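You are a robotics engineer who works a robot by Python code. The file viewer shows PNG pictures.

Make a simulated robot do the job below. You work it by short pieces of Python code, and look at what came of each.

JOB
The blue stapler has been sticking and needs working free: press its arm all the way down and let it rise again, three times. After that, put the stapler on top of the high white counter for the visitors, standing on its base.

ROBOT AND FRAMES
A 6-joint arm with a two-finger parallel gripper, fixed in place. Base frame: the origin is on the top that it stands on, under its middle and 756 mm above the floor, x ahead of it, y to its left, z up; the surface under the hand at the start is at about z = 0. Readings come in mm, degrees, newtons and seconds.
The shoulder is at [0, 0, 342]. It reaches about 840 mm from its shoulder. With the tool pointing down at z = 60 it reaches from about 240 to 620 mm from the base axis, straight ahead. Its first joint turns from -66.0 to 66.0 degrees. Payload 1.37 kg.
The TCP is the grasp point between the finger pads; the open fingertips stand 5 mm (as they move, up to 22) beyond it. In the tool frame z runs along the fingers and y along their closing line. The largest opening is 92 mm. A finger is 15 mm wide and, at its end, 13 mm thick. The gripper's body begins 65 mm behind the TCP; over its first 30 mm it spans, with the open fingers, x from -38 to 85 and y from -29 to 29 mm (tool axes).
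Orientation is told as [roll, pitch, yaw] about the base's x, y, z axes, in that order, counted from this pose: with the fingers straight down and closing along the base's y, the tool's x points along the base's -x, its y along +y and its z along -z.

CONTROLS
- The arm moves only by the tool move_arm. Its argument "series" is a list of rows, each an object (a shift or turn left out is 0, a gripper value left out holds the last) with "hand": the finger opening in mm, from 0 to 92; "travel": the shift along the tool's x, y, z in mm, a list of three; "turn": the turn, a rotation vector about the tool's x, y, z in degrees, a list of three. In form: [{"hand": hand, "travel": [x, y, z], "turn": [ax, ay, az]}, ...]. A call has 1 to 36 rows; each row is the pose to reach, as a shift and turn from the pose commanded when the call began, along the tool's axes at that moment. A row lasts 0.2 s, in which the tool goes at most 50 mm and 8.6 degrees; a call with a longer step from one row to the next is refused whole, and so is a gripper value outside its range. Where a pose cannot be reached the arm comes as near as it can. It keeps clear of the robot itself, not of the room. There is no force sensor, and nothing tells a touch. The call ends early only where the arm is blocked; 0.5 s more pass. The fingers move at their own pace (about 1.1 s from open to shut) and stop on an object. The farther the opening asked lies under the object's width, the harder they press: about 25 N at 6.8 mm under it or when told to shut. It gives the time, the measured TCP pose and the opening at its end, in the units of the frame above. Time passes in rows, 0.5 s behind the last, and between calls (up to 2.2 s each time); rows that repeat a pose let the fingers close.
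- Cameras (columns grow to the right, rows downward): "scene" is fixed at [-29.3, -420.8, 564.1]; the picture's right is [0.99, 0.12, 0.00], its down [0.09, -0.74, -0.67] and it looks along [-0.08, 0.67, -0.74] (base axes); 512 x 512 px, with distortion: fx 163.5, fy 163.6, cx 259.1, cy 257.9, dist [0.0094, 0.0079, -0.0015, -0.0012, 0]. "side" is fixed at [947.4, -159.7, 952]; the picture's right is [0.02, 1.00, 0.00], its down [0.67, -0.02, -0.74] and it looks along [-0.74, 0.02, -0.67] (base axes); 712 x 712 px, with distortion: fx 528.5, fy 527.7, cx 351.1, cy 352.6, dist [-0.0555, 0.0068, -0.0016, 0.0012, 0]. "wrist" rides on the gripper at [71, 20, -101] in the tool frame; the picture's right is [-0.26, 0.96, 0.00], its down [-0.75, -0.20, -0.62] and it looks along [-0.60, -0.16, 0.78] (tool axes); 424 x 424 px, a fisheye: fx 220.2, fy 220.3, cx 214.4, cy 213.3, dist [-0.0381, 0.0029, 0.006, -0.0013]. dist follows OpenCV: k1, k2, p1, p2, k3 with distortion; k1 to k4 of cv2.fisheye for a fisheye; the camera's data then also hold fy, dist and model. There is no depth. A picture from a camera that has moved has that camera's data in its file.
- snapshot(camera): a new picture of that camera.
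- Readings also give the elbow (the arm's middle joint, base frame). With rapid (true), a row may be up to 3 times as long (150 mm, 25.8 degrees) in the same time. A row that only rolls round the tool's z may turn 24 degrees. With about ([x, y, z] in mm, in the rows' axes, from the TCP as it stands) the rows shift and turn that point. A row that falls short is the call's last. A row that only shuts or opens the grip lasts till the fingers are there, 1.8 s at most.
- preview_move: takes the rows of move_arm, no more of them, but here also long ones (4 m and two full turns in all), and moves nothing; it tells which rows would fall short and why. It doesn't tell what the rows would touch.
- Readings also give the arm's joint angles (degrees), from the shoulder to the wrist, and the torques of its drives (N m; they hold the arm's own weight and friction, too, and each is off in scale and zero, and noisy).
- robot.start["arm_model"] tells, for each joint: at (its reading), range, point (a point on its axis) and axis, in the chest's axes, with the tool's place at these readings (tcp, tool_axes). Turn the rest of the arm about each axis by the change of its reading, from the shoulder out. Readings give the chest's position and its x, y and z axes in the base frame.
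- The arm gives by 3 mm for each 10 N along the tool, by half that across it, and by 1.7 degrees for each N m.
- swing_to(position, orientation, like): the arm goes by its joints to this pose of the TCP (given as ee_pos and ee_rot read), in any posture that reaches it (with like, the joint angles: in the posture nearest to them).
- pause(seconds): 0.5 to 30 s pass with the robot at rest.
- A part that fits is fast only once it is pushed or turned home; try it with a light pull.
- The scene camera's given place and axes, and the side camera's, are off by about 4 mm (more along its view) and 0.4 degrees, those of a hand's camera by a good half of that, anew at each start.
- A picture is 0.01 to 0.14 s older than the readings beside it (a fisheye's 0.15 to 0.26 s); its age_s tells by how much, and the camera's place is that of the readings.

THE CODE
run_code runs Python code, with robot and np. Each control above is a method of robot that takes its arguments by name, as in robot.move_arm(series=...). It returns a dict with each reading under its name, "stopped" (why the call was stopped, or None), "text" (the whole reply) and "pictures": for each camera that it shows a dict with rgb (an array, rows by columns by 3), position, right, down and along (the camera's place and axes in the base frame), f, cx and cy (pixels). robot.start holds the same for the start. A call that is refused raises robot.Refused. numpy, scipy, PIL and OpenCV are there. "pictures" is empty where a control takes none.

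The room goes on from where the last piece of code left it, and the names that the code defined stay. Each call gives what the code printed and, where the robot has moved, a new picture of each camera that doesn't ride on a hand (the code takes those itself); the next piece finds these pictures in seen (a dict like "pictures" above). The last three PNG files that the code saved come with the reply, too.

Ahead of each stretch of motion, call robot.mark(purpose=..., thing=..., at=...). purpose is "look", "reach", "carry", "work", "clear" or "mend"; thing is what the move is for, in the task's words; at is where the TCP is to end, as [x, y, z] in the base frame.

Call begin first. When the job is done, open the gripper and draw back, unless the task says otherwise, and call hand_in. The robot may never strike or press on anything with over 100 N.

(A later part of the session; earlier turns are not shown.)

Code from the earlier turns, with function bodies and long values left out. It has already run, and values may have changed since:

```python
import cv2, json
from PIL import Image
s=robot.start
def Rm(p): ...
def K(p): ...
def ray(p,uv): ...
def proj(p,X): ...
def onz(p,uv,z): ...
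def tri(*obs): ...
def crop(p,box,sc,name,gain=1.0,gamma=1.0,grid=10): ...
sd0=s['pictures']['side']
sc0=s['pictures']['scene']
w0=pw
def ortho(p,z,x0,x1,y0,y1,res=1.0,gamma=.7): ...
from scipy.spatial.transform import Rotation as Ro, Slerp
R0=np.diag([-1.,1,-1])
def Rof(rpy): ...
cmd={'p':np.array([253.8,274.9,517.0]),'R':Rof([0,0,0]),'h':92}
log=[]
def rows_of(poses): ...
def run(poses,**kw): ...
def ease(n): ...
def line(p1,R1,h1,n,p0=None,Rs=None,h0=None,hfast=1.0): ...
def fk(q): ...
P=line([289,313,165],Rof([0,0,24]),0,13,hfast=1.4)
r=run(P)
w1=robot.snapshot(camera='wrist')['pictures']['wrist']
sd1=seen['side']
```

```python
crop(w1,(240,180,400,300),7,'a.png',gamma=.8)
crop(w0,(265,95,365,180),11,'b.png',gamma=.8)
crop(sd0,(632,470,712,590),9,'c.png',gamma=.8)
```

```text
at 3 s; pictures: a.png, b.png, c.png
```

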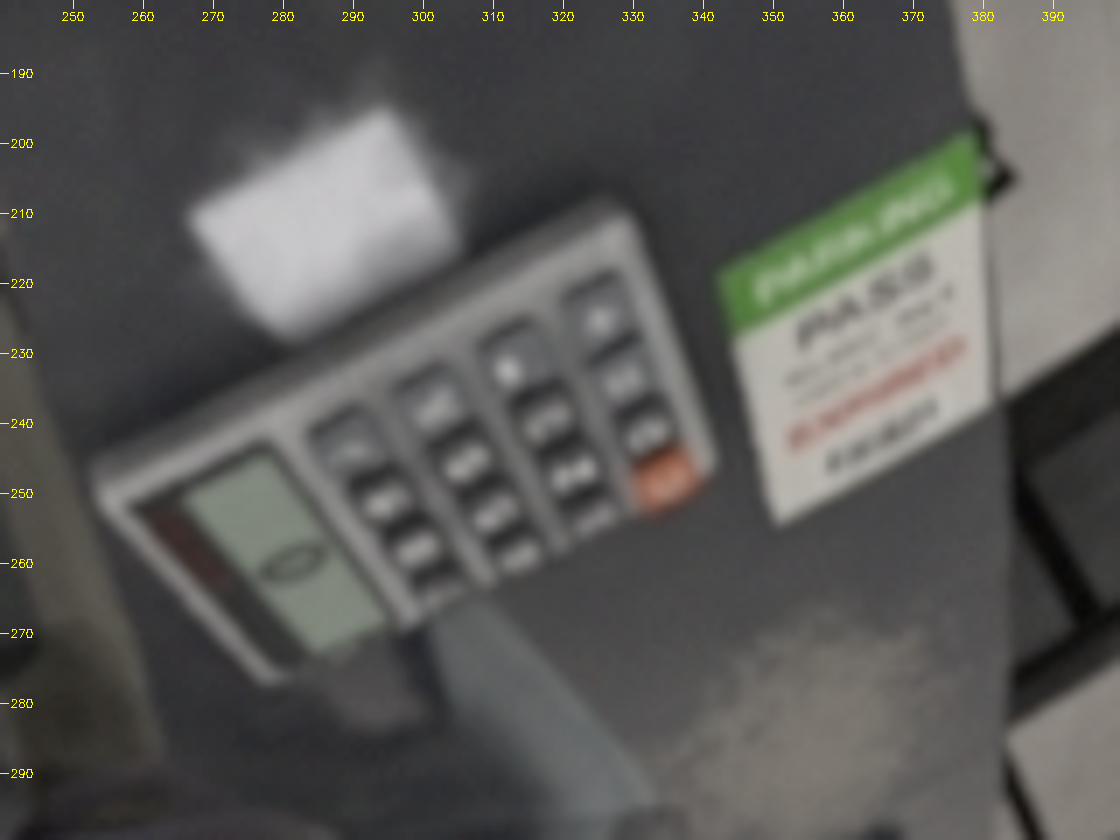

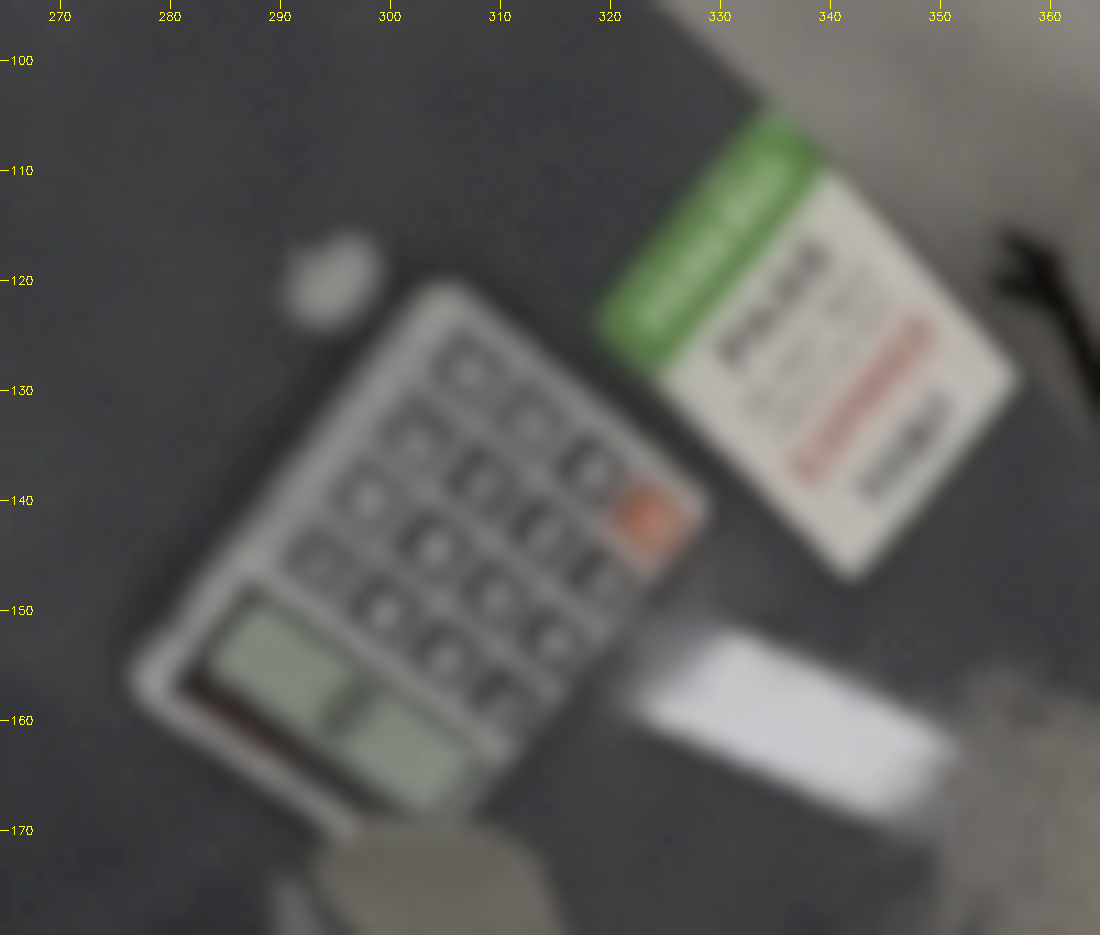

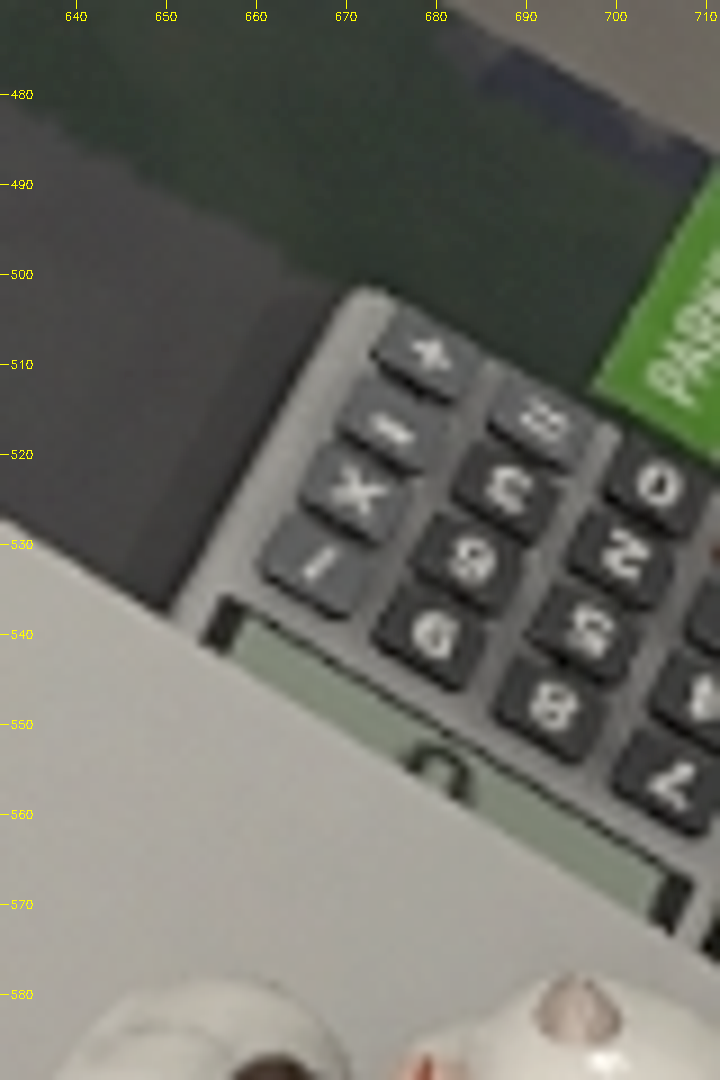

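```python
from scipy.optimize import least_squares
feats={
'card1':{'w1':(341.7,218.3),'w0':(318.2,124.3),'sd':(697,512.5)},
'card2':{'w1':(350.6,255),'w0':(341.9,147.8)},
'card3':{'w1':(344.5,228.5),'w0':(323.5,129.3)},
'card4':{'w1':(381.8,236.5),'w0':(357.6,129)},
'plus':{'w1':(325.2,224.8),'w0':(307.3,128),'sd':(679.3,509)},
'minus':{'w1':(312.3,232.3),'w0':(302.5,134),'sd':(674.9,517.3)},
'times':{'w1':(301.3,237.7),'w0':(298,139.7),'sd':(671.3,524.2)},
'six':{'w1':(306,245.7),'w0':(304,144.3),'sd':(684,531.7)},
'nine':{'w1':(294.3,251.5),'w0':(299.3,150),'sd':(679.7,540)},
'pentip':{'w1':(286.5,53),'w0':(244.6,58.6),'sd':(573,428.6),'sc':(312,222)},
'penback':{'w0':(199.5,45.5),'sd':(521,408)},
'fly1':{'sd':(405,393),'sc':(391,241.5),'w0':(77,177)},
'fly2':{'sd':(315.5,463),'w0':(69,238)},
'fly3':{'sd':(295,319),'sc':(319,300)},
'fly4':{'sd':(206.5,371),'sc':(466,446)},
}
cams={'w0':w0,'w1':w1,'sd':sd0,'sc':sc0}
def adj(p,e):
    q=dict(p); R=Rm(p); U,_,Vt=np.linalg.svd(R); R=U@Vt
    q['position']=p['position']+e[:3]@R; R2=Ro.from_rotvec(e[3:6],degrees=True).as_matrix().T@R
    q['right'],q['down'],q['along']=R2; return q
X0={k:tri(*[(cams[c],uv) for c,uv in v.items()])[0] for k,v in feats.items()}
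for k in X0: print(k,X0[k])
tcp1=np.array([287.8,312.9,164.3]); Rt1=Rof([0,0,24])
def res(x):
    C={'w0':adj(adj(w0,x[:6]),np.r_[x[18:21],0,0,0]),'w1':adj(adj(w1,x[:6]),np.r_[x[21:24],0,0,0]),'sd':adj(sd0,x[6:12]),'sc':adj(sc0,x[12:18])}
    out=[x[:3]/2,x[3:6]/.25,x[6:9]/np.array([3,3,5]),x[9:12]/.35,x[12:15]/np.array([3,3,5]),x[15:18]/.35,x[18:24]/.7]
    for i,(k,v) in enumerate(feats.items()):
        X=x[24+3*i:27+3*i]
        for c,uv in v.items(): out.append((proj(C[c],X)-uv)/(1.2 if k.startswith('fly') else .6))
    zs=[x[24+3*i+2] for i,k in enumerate(feats) if k.startswith('fly')]; out.append((np.array(zs)-np.mean(zs))/.5)
    zs=[x[24+3*i+2] for i,k in enumerate(feats) if k.startswith('card')]; out.append((np.array(zs)-np.mean(zs))/.5)
    out.append((proj(C['w1'],tcp1+Rt1@[6,0,22])-(209.7,174.5))/np.array([.7,2]))
    out.append((proj(C['sd'],tcp1+Rt1@[0,0,22])-(579,428.7))/1.)
    return np.concatenate(out)
sol=least_squares(res,np.r_[np.zeros(24),np.concatenate(list(X0.values()))])
x=sol.x; print(sol.cost,x[:24].round(2))
for i,k in enumerate(feats): print(k,x[24+3*i:27+3*i].round(1))
EW,ESD,ESC=x[:6],x[6:12],x[12:18]
```

```text
card1 [401.4 559.7   4.2]
card2 [498.  650.2   0. ]
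card3 [422.5 578.7   2.9]
card4 [437.7 718.5  -3.6]
plus [402.9 513.   24.4]
minus [420.5 495.5  24.4]
times [435.5 480.   24.7]
six [453.1 497.8  25.1]
nine [469.7 481.1  24.8]
pentip [177.8 374.   16. ]
penback [110.2 270.3  12.5]
fly1 [288.1 -45.2 258.7]
fly2 [ 438.4 -203.8  259.6]
fly3 [  71.8 -254.3  266.4]
fly4 [ 219.3 -418.1  258.4]
13.301922950651374 [ 1.18  1.25 -1.46  0.34  0.21 -0.03  0.35  0.48  0.84 -0.13  0.2   0.17
 -0.82  0.59  4.78 -0.25 -0.19 -0.14  0.15 -0.26 -0.36 -0.    0.41  0.18]
card1 [402.3 568.5  -3.1]
card2 [497.3 658.1  -3. ]
card3 [423.4 588.   -3. ]
card4 [434.5 723.5  -3.1]
plus [404.4 520.   18.3]
minus [422.5 501.8  18.9]
times [437.5 486.5  19. ]
six [455.1 504.3  19.4]
nine [471.8 487.4  19.3]
pentip [174.9 380.7   3.9]
penback [107.  275.5   3.6]
fly1 [286.9 -42.5 256.1]
fly2 [ 438.2 -201.5  256.2]
fly3 [  69.2 -250.   256.3]
fly4 [ 217.6 -416.   256.1]
at 3 s; pictures: none, as the robot has not moved
```

```python
W0,W1,SD0,SC0=adj(w0,EW),adj(w1,EW),adj(sd0,ESD),adj(sc0,ESC)
def bluecont(p,seed,up=4,thr=None):
    im=cv2.resize(p['rgb'],None,fx=up,fy=up,interpolation=cv2.INTER_CUBIC).astype(float)
    b=cv2.GaussianBlur(im[...,2]-im[...,0],(0,0),up*.4)
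    m=(b>thr).astype(np.uint8); n,l=cv2.connectedComponents(m)
    m=(l==l[int(seed[1]*up),int(seed[0]*up)]).astype(np.uint8)
    c=max(cv2.findContours(m,cv2.RETR_EXTERNAL,cv2.CHAIN_APPROX_NONE)[0],key=len)[:,0]
    c=(c+.5)/up-.5
    return c[::max(1,len(c)//80)]
conts=[(W0,bluecont(w0,(234,105),thr=26),.5),(W1,bluecont(w1,(218,145),thr=24),1),(SD0,bluecont(sd0,(552,444),thr=24),1),(SC0,bluecont(sc0,(329,227),thr=22),.5)]
def model(v):
    cx,cy,cz,yaw,pit,L,Wd,H,cur,r=v
    us=np.linspace(-1,1,9); pts=[]
    sph=np.array([[np.cos(a)*np.cos(b),np.sin(a)*np.cos(b),np.sin(b)] for a in np.linspace(0,2*np.pi,16,endpoint=False) for b in np.linspace(-np.pi/2,np.pi/2,9)])
    for u in us:
        for sy in(-1,1):
            pts.append(np.array([u*(L/2-r),sy*(Wd/2-r),H/2-r-cur*u*u])+r*sph)
            if abs(u)==1: pts.append(np.array([u*(L/2-r),sy*(Wd/2-r),-H/2])+r*sph*[1,1,0])
    pts=np.vstack(pts); return pts@Ro.from_euler('ZY',[yaw,-pit],degrees=True).as_matrix().T+[cx,cy,cz]
from scipy.spatial import ConvexHull
def res2(v):
    M=model(v); out=[]
    for p,c,wt in conts:
        h=ConvexHull(proj(p,M)).equations; out.append(wt*(c@h[:,:2].T+h[:,2]).max(1))
    return np.concatenate(out)
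so=least_squares(res2,[247,297,42,22.5,7,138,35,18,3,8],diff_step=1e-3,loss='soft_l1'); v=so.x; print(v.round(1),np.std(so.fun))
M=model(v); ax=np.array([np.cos(np.radians(v[3])),np.sin(np.radians(v[3])),0]); lat=np.array([-ax[1],ax[0],0]); C0=np.array([v[0],v[1],0])
a=(M-C0)@ax
for u in range(-70,71,10):
    k=abs(a-u)<4
    if k.any(): print(u,M[k,2].max().round(1),M[k,2].min().round(1))
def loc(X): X=np.array(X)-C0; return np.array([X@ax,X@lat,X[2]]).round(1)
def onlat(p,uv,l):
    d=ray(p,uv);o=p['position']; return o+d*(l-(o-C0)@lat)/(d@lat)
print('base rear near corner',loc(onlat(SD0,(522.5,437),-17)),'base near side front',loc(onlat(SD0,(560,480),-17)))
print('base front mid bottom',loc(onlat(SD0,(571,481),0)),'anvil front',loc(onlat(SD0,(568.5,476.5),0)),'mag bottom',loc(onlat(SD0,(572.5,470),0)),'blue lower front',loc(onlat(SD0,(574,465.3),0)))
print('anvil',loc(tri((SD0,(563.7,470.5)),(SC0,(335.8,230.7)))[0]), 'hinge block', loc(onlat(SD0,(533,443),-13)),loc(onlat(SD0,(525,436),-13)))
ims=[]
for (p,c,wt),box,sc in zip(conts[1:3],[(160,25,250,170),(515,412,590,490)],[6,11]):
    im=crop(p,box,sc,None,gamma=.6); uv=proj(p,M); hh=uv[ConvexHull(uv).vertices]
    cv2.polylines(im,[((hh-box[:2]+.5)*sc).astype(np.int32)],True,(255,0,0),1); ims.append(im[:858])
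Image.fromarray(np.hstack(ims)).save('a.png')
```

```text
[243.2 296.2  50.9  23.7   7.1 137.7  33.9   7.2   0.7   9.6] 0.43711102847011707
-70 39.5 32.2
-60 46.4 27.4
-50 47.5 28.6
-40 48.3 29.5
-30 50.6 31.6
-20 51.7 32.8
-10 52.3 33.5
0 54.4 35.4
10 55.3 37.5
20 56.0 37.2
30 57.9 38.9
40 59.5 40.8
50 59.3 40.5
60 61.1 42.1
70 56.3 45.6
base rear near corner [-61.8 -17.    1.4] base near side front [ 66.1 -17.   -2. ]
base front mid bottom [80.1 -0.   1.6] anvil front [70.6 -0.   5.8] mag bottom [72.3 -0.  31.6] blue lower front [70.8  0.  46.3]
anvil [54.3  0.3  5.9] hinge block [-32.7 -13.   10.3] [-59.3 -13.    5.7]
at 3 s; pictures: a.png
```

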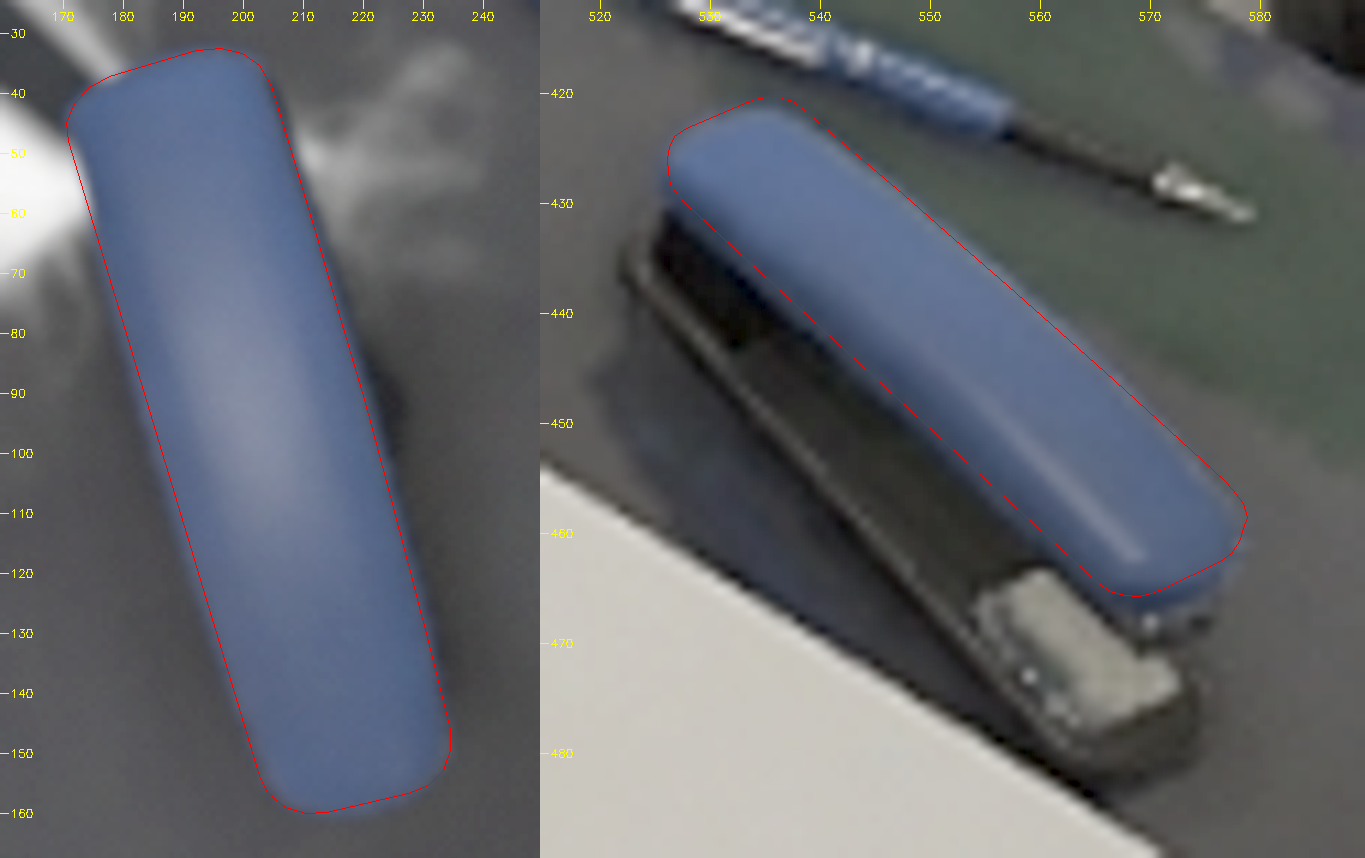

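```python
RP=Rof([0,0,23.7])
def S(u,z,l=0): return C0+ax*u+lat*l+[0,0,z]
def wsnap(): return adj(robot.snapshot(camera='wrist')['pictures']['wrist'],EW)
def ssnap(): return adj(robot.snapshot(camera='side')['pictures']['side'],ESD)
pre=S(47,90)+[0.7,0,0]
robot.mark(purpose='reach',thing="blue stapler's arm",at=[float(a) for a in pre.round()])
r2=run(line(pre,RP,0,5))
W2=wsnap(); S2=ssnap()
im=crop(W2,(90,0,340,280),4,None,gamma=.7,grid=20)
for u in (-60,-30,0,30,47,69):
    q=proj(W2,S(u,53.5+u*.11)); cv2.circle(im,(int((q[0]-90+.5)*4),int((q[1]+.5)*4)),3,(255,0,0),-1)
Image.fromarray(im).save('a.png')
crop(S2,(510,390,620,500),9,'b.png',gamma=.6)
print(fk(r2['joint angles'])[0],W2['position'])
```

```text
cmd [286.9 315.1  90. ] ee [285.1, 314.3, 90.6] [-0.2, 0.2, 24.0] w 0.3 stopped None t 4.5
  q [-47.8, 52.1, 0.0, 108.0, -0.3, 20.1, 24.1] tau [0.52, -10.27, 0.27, -2.2, 0.1, -0.08, -0.06]
[285.47664573 314.783616    89.34673214] [213.38320632 305.38644101 192.71167565]
at 4 s; pictures: scene, side, a.png, b.png
```

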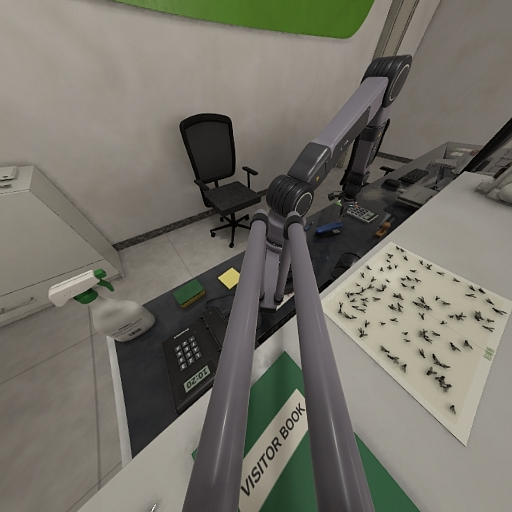

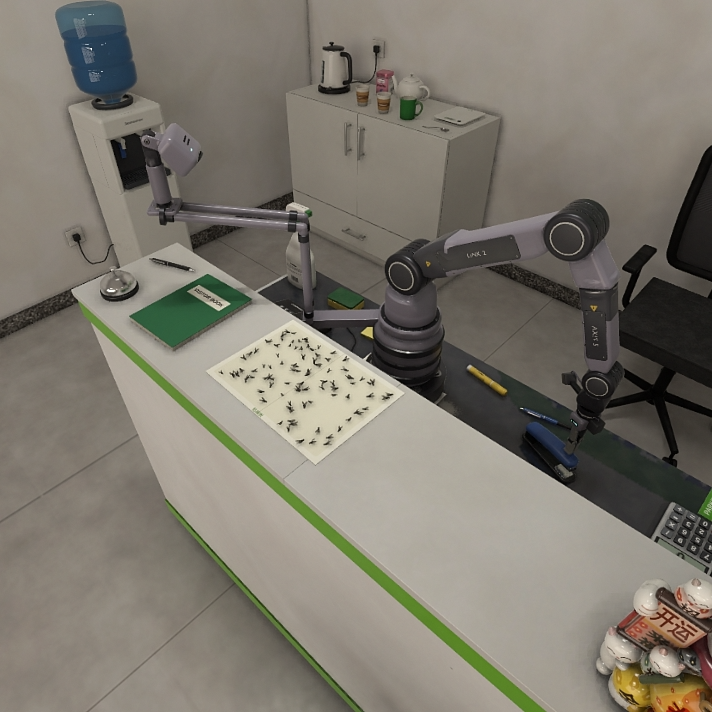

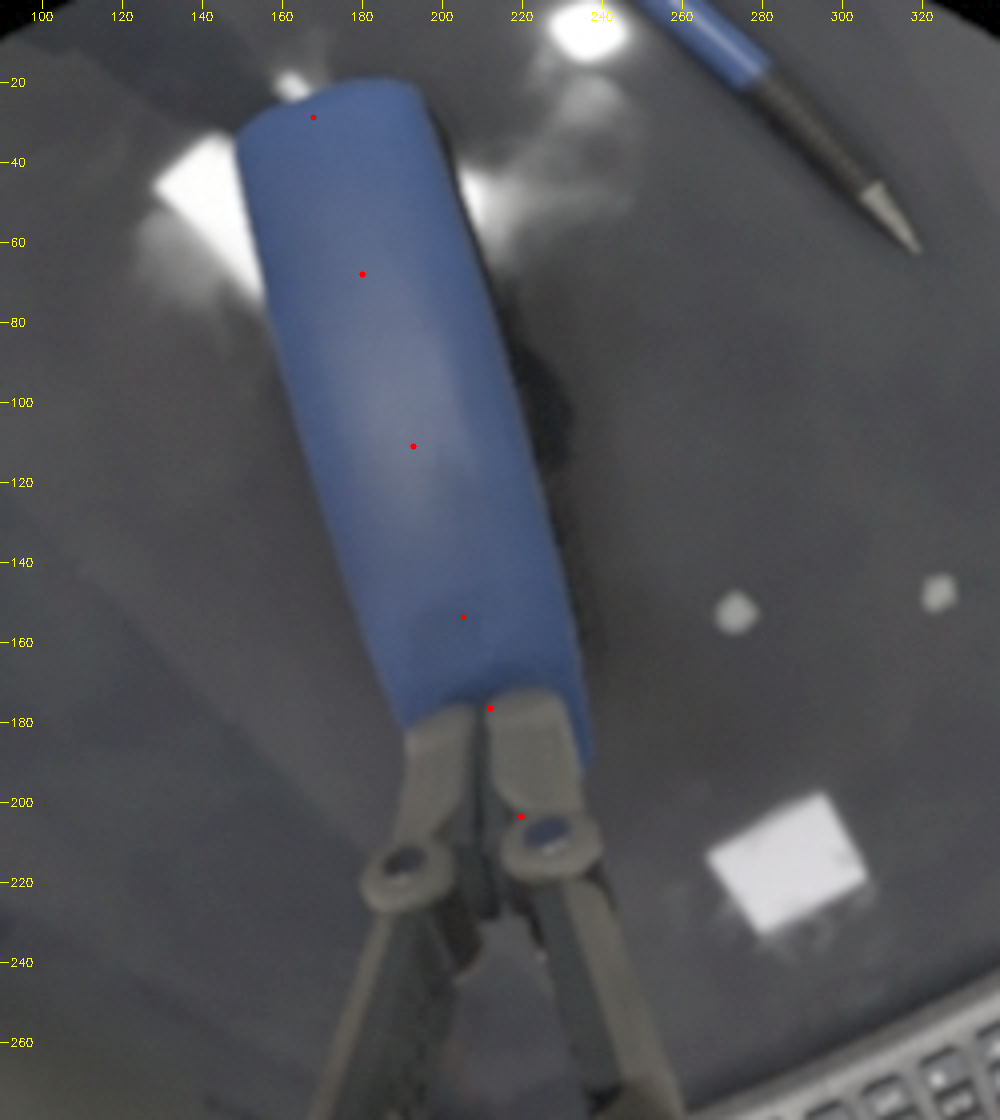

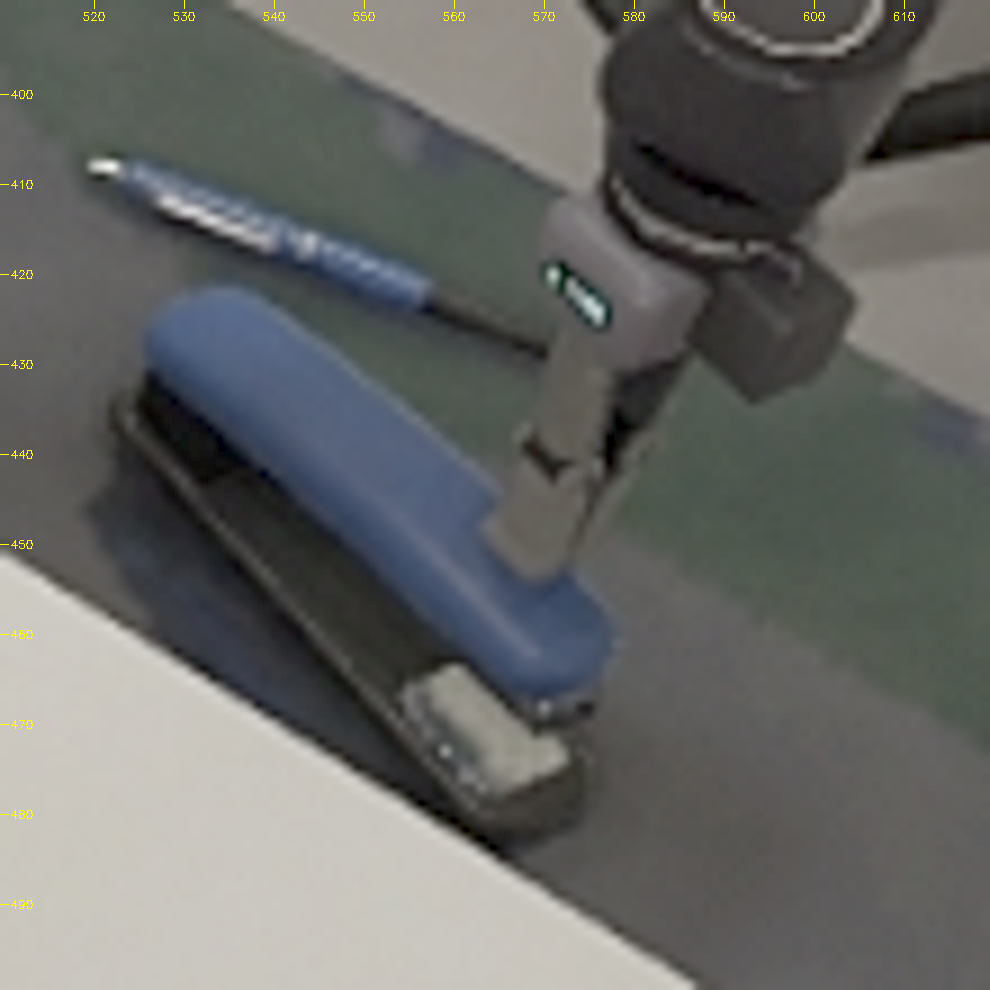

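```python
def force(r,r0):
    X,axs=fk(r['joint angles']); J=[];t=[]
    for i,a in enumerate(axs):
        if a is None or i==6: continue
        J.append(np.cross(a[0],X+[0,0,-22]-a[1])/1000); t.append(r['joint torques'][i]-r0['joint torques'][i])
    return (-np.linalg.lstsq(np.array(J),np.array(t),rcond=None)[0]).round(1)
def campos(W): return W['position']-W2['position']
low1=S(51.5,56)+[0.7,0,0]
robot.mark(purpose='work',thing="blue stapler's arm",at=[float(a) for a in low1.round()])
r3=run(line(low1,RP,0,6))
W3=wsnap(); S3=ssnap()
print('F',force(r3,r2),'cam shift',campos(W3).round(1),'fk',fk(r3['joint angles'])[0].round(1))
crop(W3,(90,0,340,280),4,'a.png',gamma=.7,grid=20)
crop(S3,(510,390,620,500),9,'b.png',gamma=.6)
```

```text
cmd [291.1 316.9  56. ] ee [289.9, 316.8, 63.9] [-0.2, 0.3, 24.0] w 0.3 stopped None t 5.8
  q [-47.5, 56.2, 0.0, 105.7, -0.2, 18.6, 23.7] tau [0.19, -3.09, 0.21, -2.1, 0.18, -1.29, -0.09]
F [-2.7 -4.1 20.1] cam shift [  5.9   2.2 -25.9] fk [289.8 316.5  63.5]
at 6 s; pictures: scene, side, a.png, b.png
```

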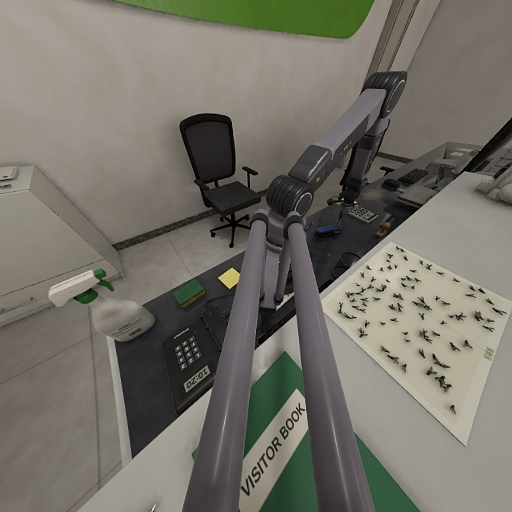

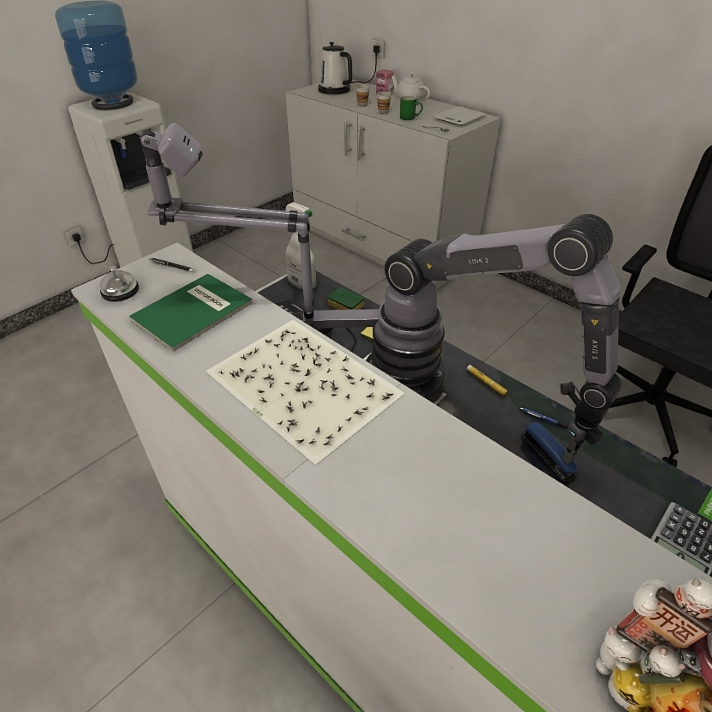

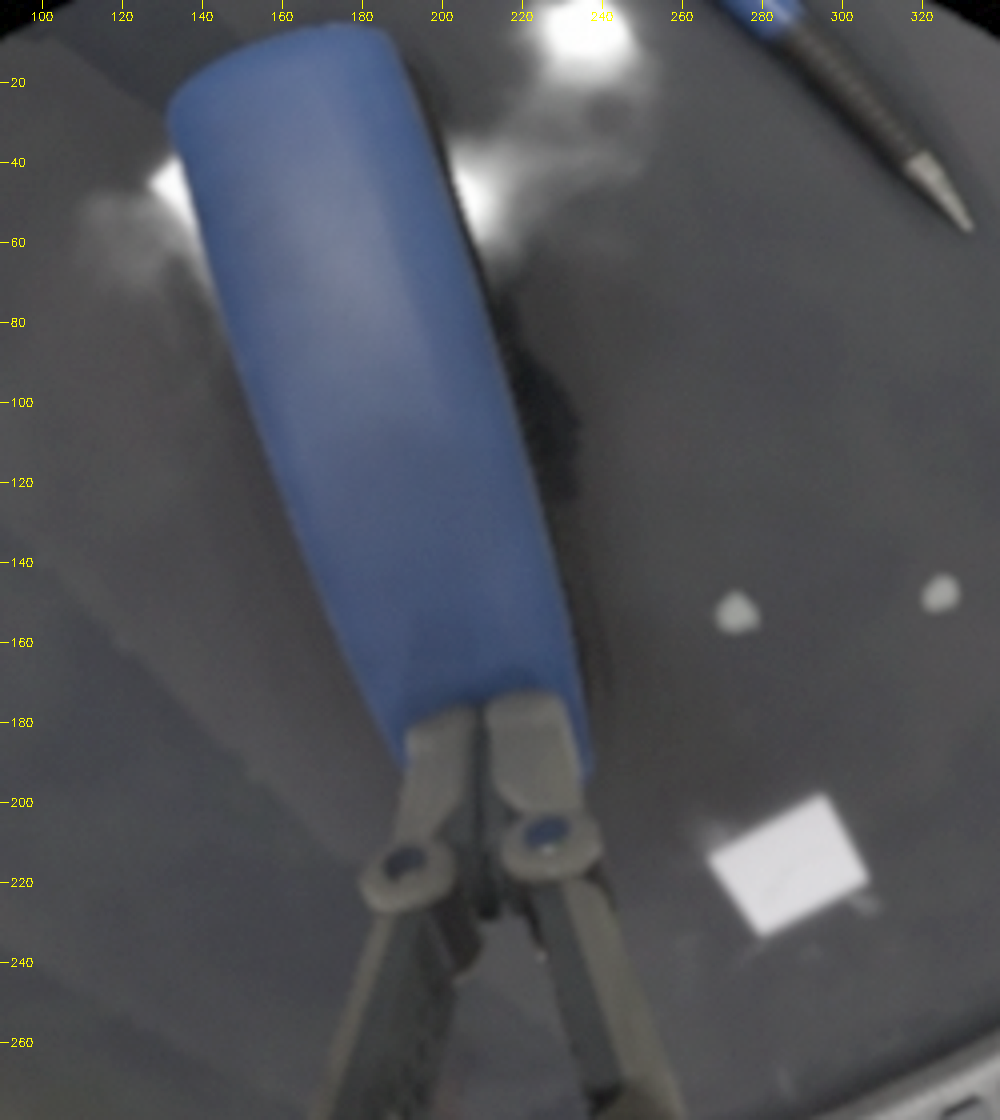

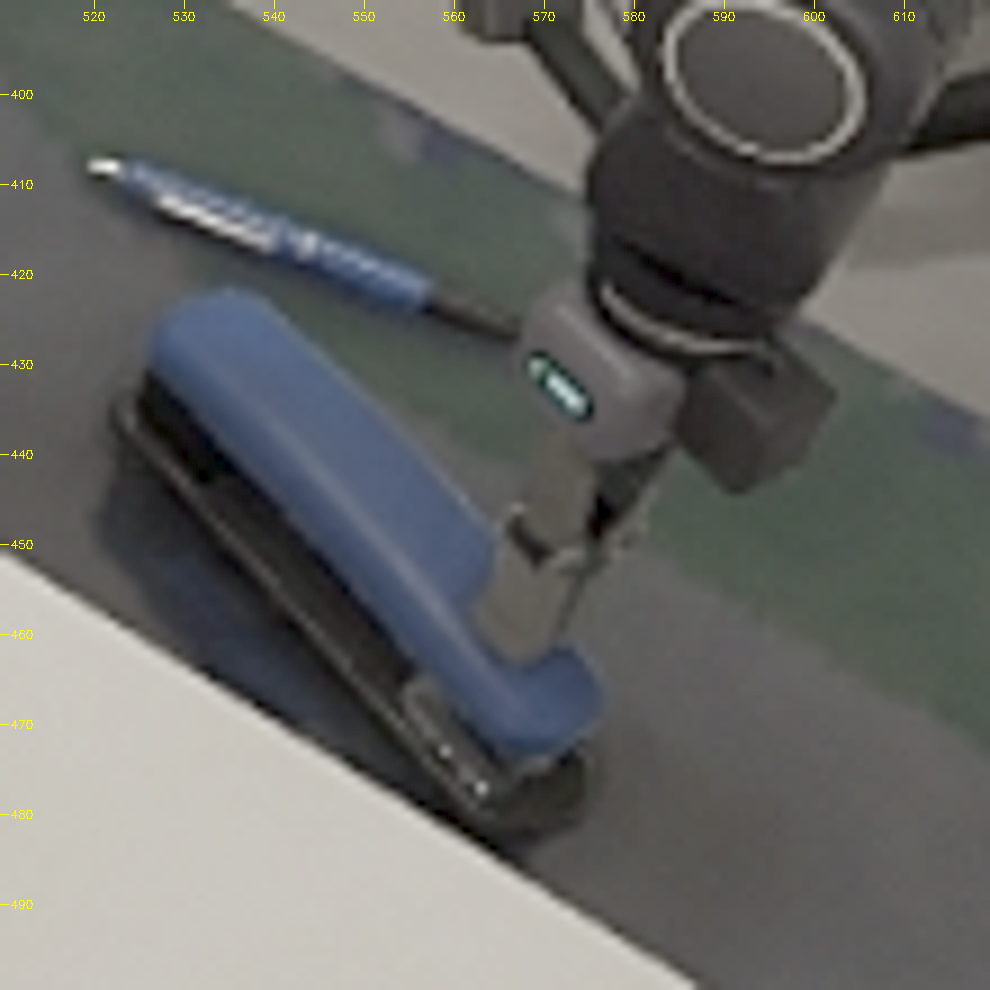

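```python
low2=S(52,50)+[0.7,0,0]
robot.mark(purpose='work',thing="blue stapler's arm",at=[float(a) for a in low2.round()])
r4=run(line(low2,RP,0,2))
W4=wsnap(); S4=ssnap()
print('F',force(r4,r2),'cam shift',campos(W4).round(1),'fk',fk(r4['joint angles'])[0].round(1))
Image.fromarray(np.hstack([crop(x,(540,435,595,495),10,None,gamma=.55) for x in (S3,S4)])).save('b.png')
crop(W4,(90,0,340,280),4,'a.png',gamma=.7,grid=20)
```

```text
cmd [291.5 317.1  50. ] ee [290.1, 316.9, 63.7] [-0.2, 0.6, 24.0] w 0.3 stopped None t 6.4
  q [-47.5, 56.3, 0.0, 105.3, 0.1, 19.1, 23.4] tau [0.1, 1.83, 0.23, -1.84, 0.19, -2.61, -0.09]
F [-4.9 -6.8 34.1] cam shift [  5.    2.8 -26.2] fk [290.3 317.4  63.6]
at 6 s; pictures: scene, side, b.png, a.png
```

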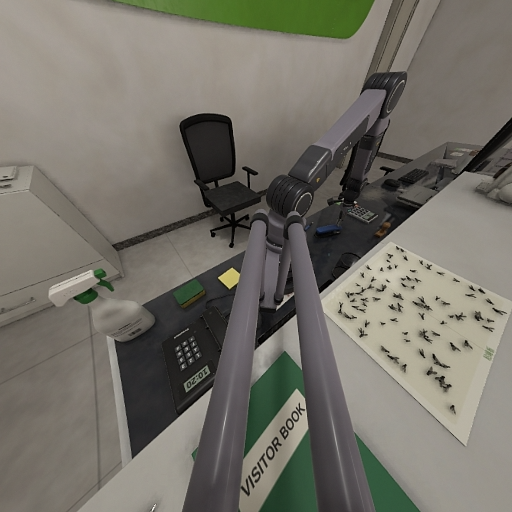

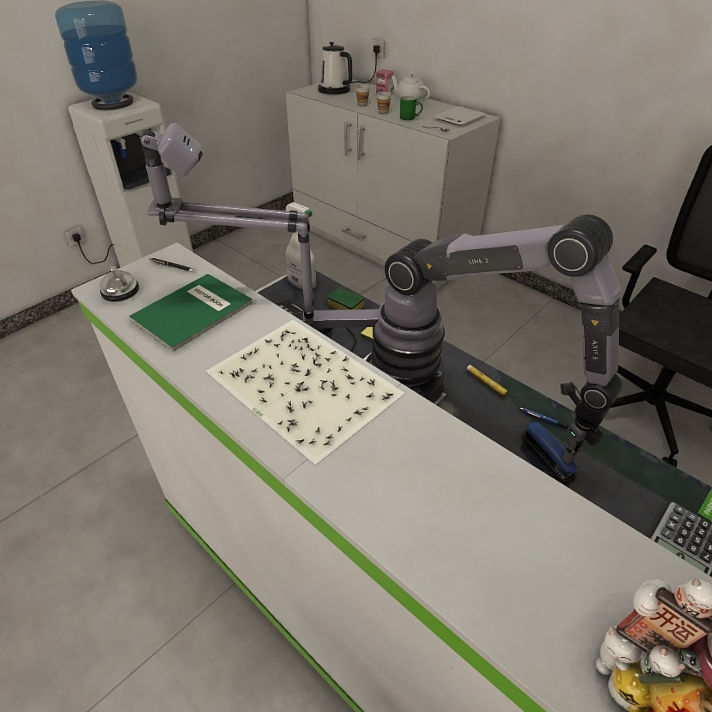

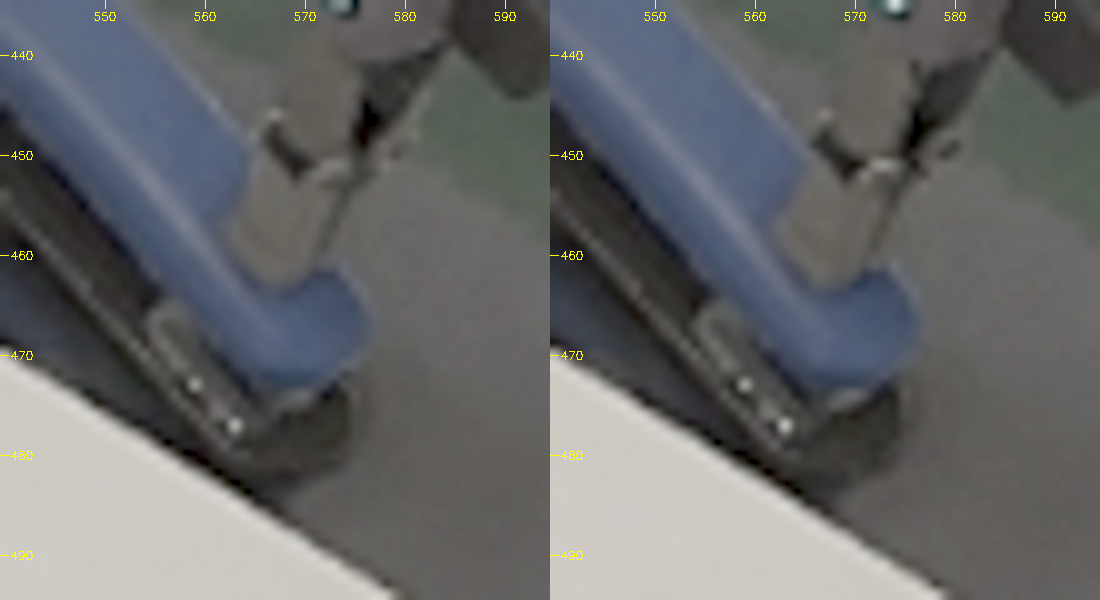

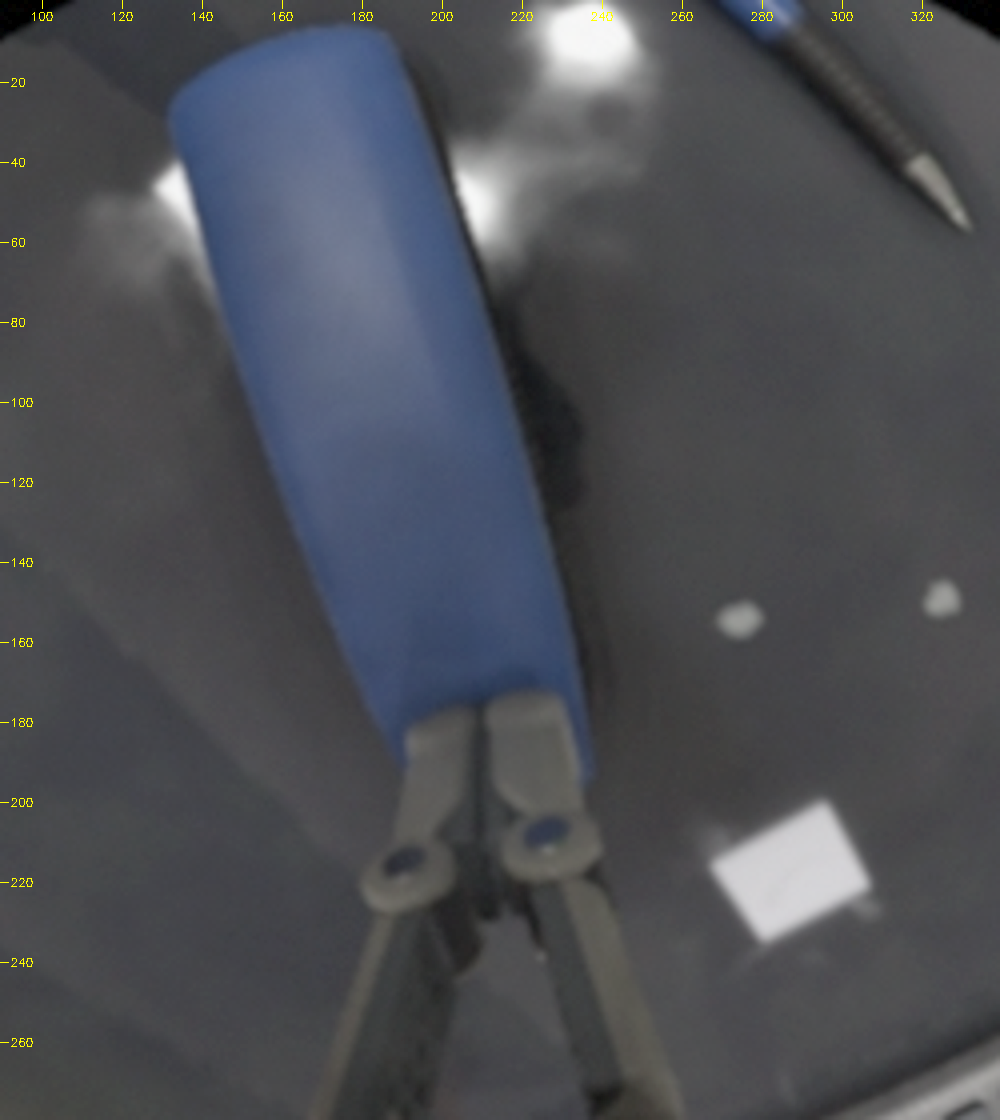

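```python
def up(p,box,sc,gain,gamma):
    im=cv2.resize(p['rgb'][box[1]:box[3],box[0]:box[2]],None,fx=sc,fy=sc,interpolation=cv2.INTER_LANCZOS4).astype(float)
    return np.clip(255*(im*gain/255)**gamma,0,255).astype(np.uint8)
def avg(cam,n=8):
    ps=[robot.snapshot(camera=cam)['pictures'][cam] for _ in range(n)]
    q=dict(ps[0]); q['rgb']=np.mean([p['rgb'] for p in ps],0).astype(np.float32); return q
S4a=avg('side'); C4a=avg('scene')
Image.fromarray(np.hstack([up(x,(545,450,585,490),16,2.0,.6) for x in (S2,S4a)])).save('a.png')
Image.fromarray(np.hstack([up(x,(308,212,350,245),16,2.0,.6) for x in (sc0,C4a)])).save('b.png')
print(proj(SD0,S(70,8)),proj(SD0,S(70,18))-proj(SD0,S(70,8)),proj(SD0,S(80,8))-proj(SD0,S(70,8)),proj(SD0,S(70,8,10))-proj(SD0,S(70,8)))
```

```text
code12:4: RuntimeWarning: invalid value encountered in power
  return np.clip(255*(im*gain/255)**gamma,0,255).astype(np.uint8)
code12:4: RuntimeWarning: invalid value encountered in cast
  return np.clip(255*(im*gain/255)**gamma,0,255).astype(np.uint8)
[568.59974462 475.71289946] [ 1.3197682  -2.74313696] [3.23277354 3.51901079] [ 3.55384827 -1.71121586]
at 6 s; pictures: a.png, b.png
```

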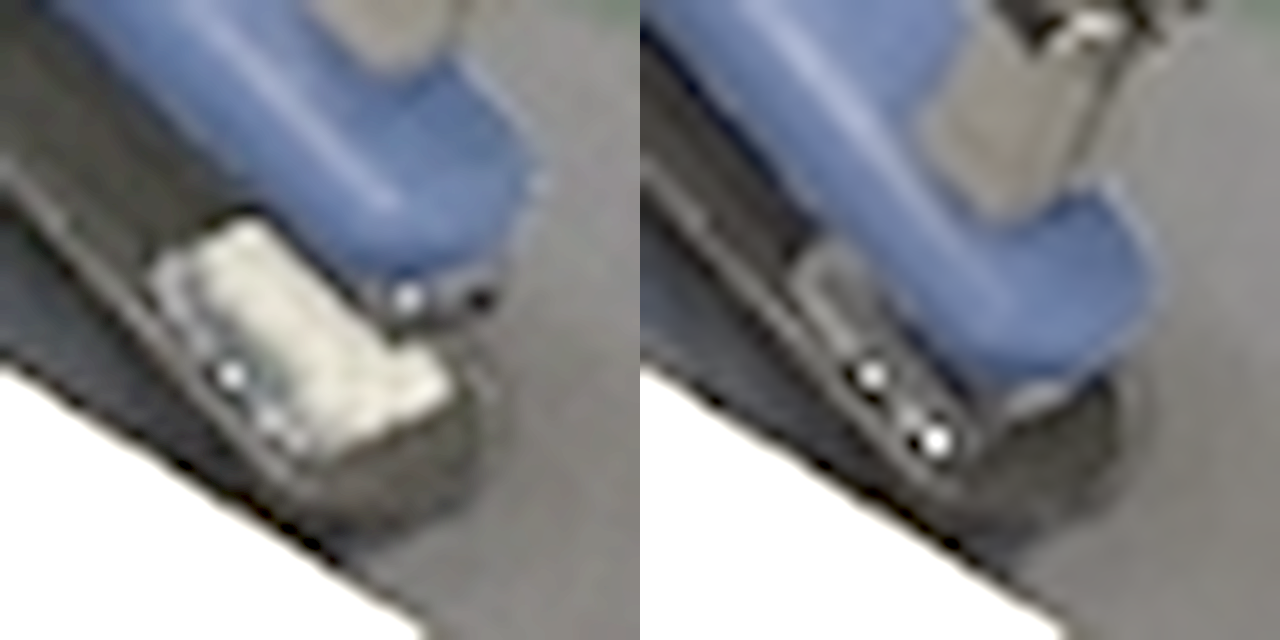

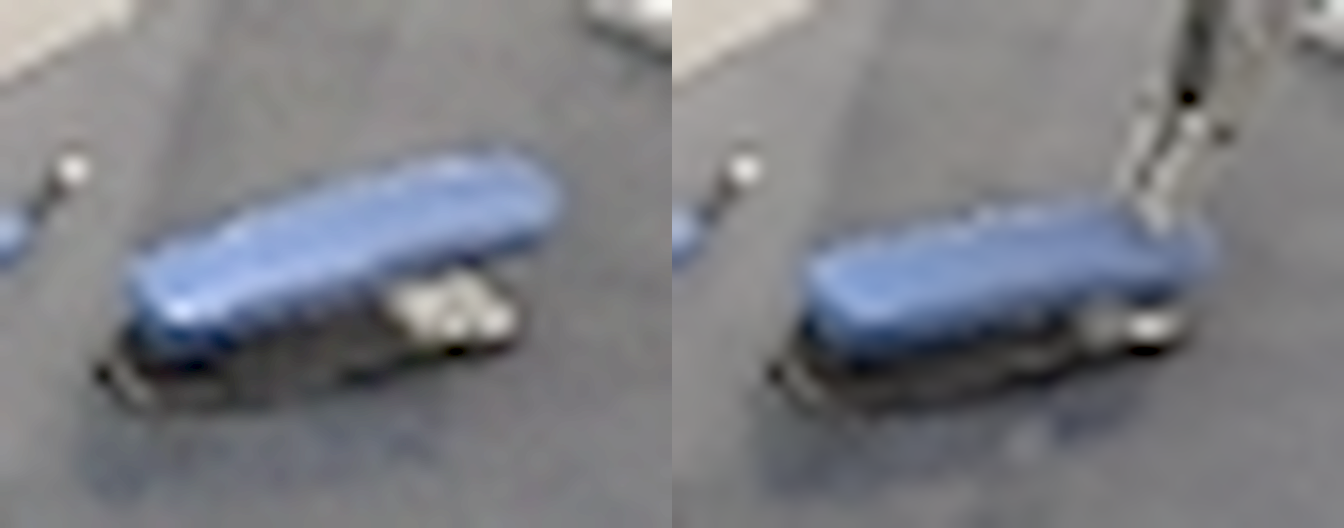

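```python
top=S(47.5,88)+[0.7,0,0]
robot.mark(purpose='work',thing="blue stapler's arm",at=[float(a) for a in top.round()])
r5=run(line(top,RP,0,5))
W5=wsnap(); S5=ssnap()
print('F',force(r5,r2),'cam shift',campos(W5).round(1))
Image.fromarray(np.hstack([crop(x,(515,415,590,490),8,None,gamma=.55) for x in (S2,S5)])).save('b.png')
def nose(p):
    c=bluecont(p,(548,443),thr=20); return c[:,1].max().round(2),c[:,0].max().round(2),c[:,0].min().round(2)
print(nose(S2),nose(S4),nose(S5))
```

```text
cmd [287.4 315.3  88. ] ee [287.5, 313.7, 87.0] [0.1, 0.0, 23.4] w 0.3 stopped None t 7.7
  q [-47.6, 52.4, 0.0, 107.8, 0.3, 19.7, 23.8] tau [0.44, -10.52, 0.23, -2.09, 0.03, 0.16, -0.05]
F [ 0.5  0.4 -1. ] cam shift [ 1.5  0.5 -2.5]
(np.float64(466.12), np.float64(577.12), np.float64(525.88)) (np.float64(472.38), np.float64(575.62), np.float64(526.38)) (np.float64(466.38), np.float64(577.12), np.float64(525.88))
at 8 s; pictures: scene, side, b.png
```

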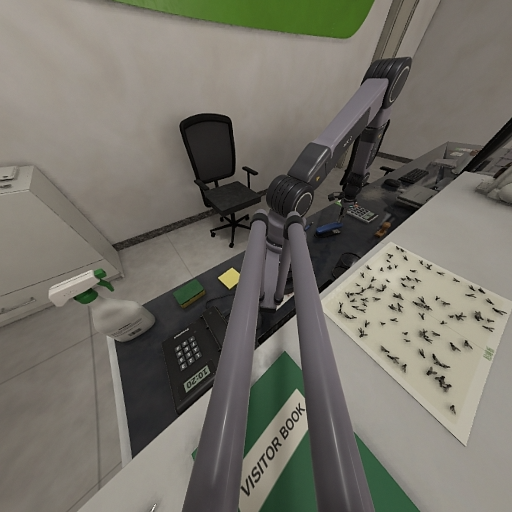

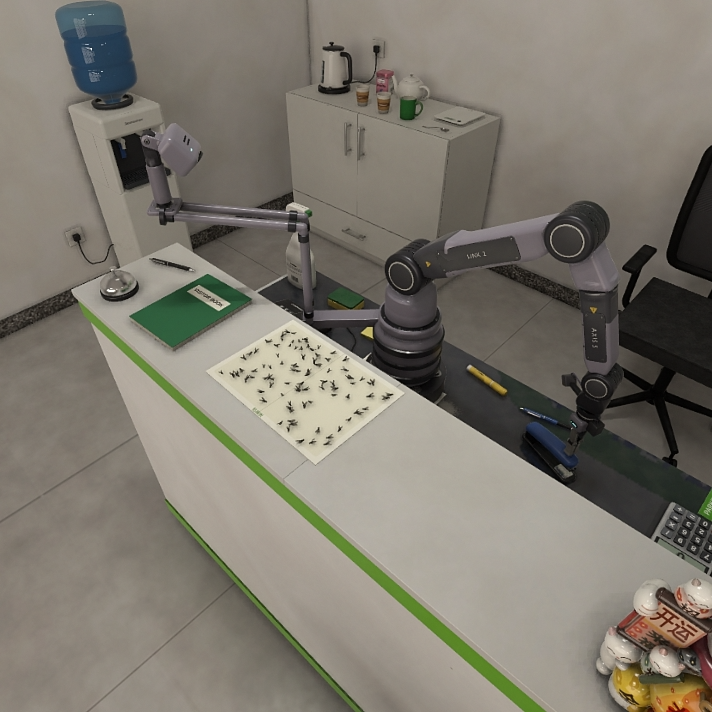

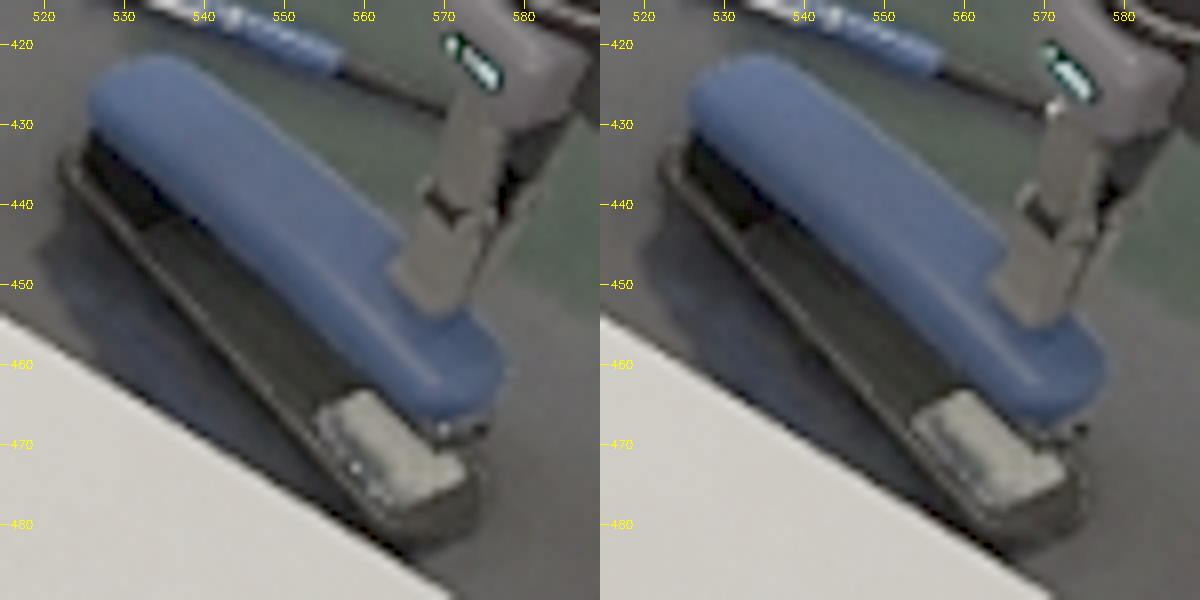

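```python
low=S(51.5,51)+[0.7,0,0]
shots=[]
robot.mark(purpose='work',thing="blue stapler's arm",at=[float(a) for a in low.round()])
r=run(line(low,RP,0,6)); shots.append(ssnap()); print('F',force(r,r2),nose(shots[-1]))
ok=r['ee_pos'][2]<65.5 and r['stopped'] is None
if ok:
    robot.mark(purpose='work',thing="blue stapler's arm",at=[float(a) for a in top.round()])
    r=run(line(top,RP,0,5)); shots.append(ssnap()); print('F',force(r,r2),nose(shots[-1]))
    if nose(shots[-1])[0]<467.2:
        robot.mark(purpose='work',thing="blue stapler's arm",at=[float(a) for a in low.round()])
        r=run(line(low,RP,0,6)); shots.append(ssnap()); print('F',force(r,r2),nose(shots[-1]))
Image.fromarray(np.hstack([crop(x,(515,415,590,490),6,None,gamma=.55) for x in shots])).save('b.png')
```

```text
cmd [291.1 316.9  51. ] ee [290.1, 317.9, 65.2] [0.1, 0.5, 23.5] w 0.3 stopped None t 9.1
  q [-47.4, 56.2, 0.0, 105.6, 0.8, 18.5, 23.1] tau [0.92, 1.35, 0.22, -0.74, 0.0, -1.76, -0.07]
F [-4.1 -3.1 30.7] (np.float64(472.62), np.float64(575.38), np.float64(526.62))
cmd [287.4 315.3  88. ] ee [286.6, 314.8, 86.9] [0.1, -0.1, 23.5] w 0.3 stopped None t 10.5
  q [-47.6, 52.4, 0.0, 107.8, 0.2, 19.7, 23.9] tau [0.43, -10.58, 0.18, -2.15, 0.04, -0.08, -0.04]
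F [ 0.3  0.1 -0.9] (np.float64(466.12), np.float64(577.38), np.float64(525.88))
cmd [291.1 316.9  51. ] ee [291.1, 318.3, 64.3] [0.0, 0.4, 23.5] w 0.3 stopped None t 11.9
  q [-47.4, 56.2, 0.0, 105.5, 0.5, 18.7, 23.4] tau [0.07, 1.07, 0.09, -1.68, 0.19, -2.25, -0.04]
F [-4.2 -6.1 31.6] (np.float64(472.38), np.float64(575.62), np.float64(526.62))
at 12 s; pictures: scene, side, b.png
```

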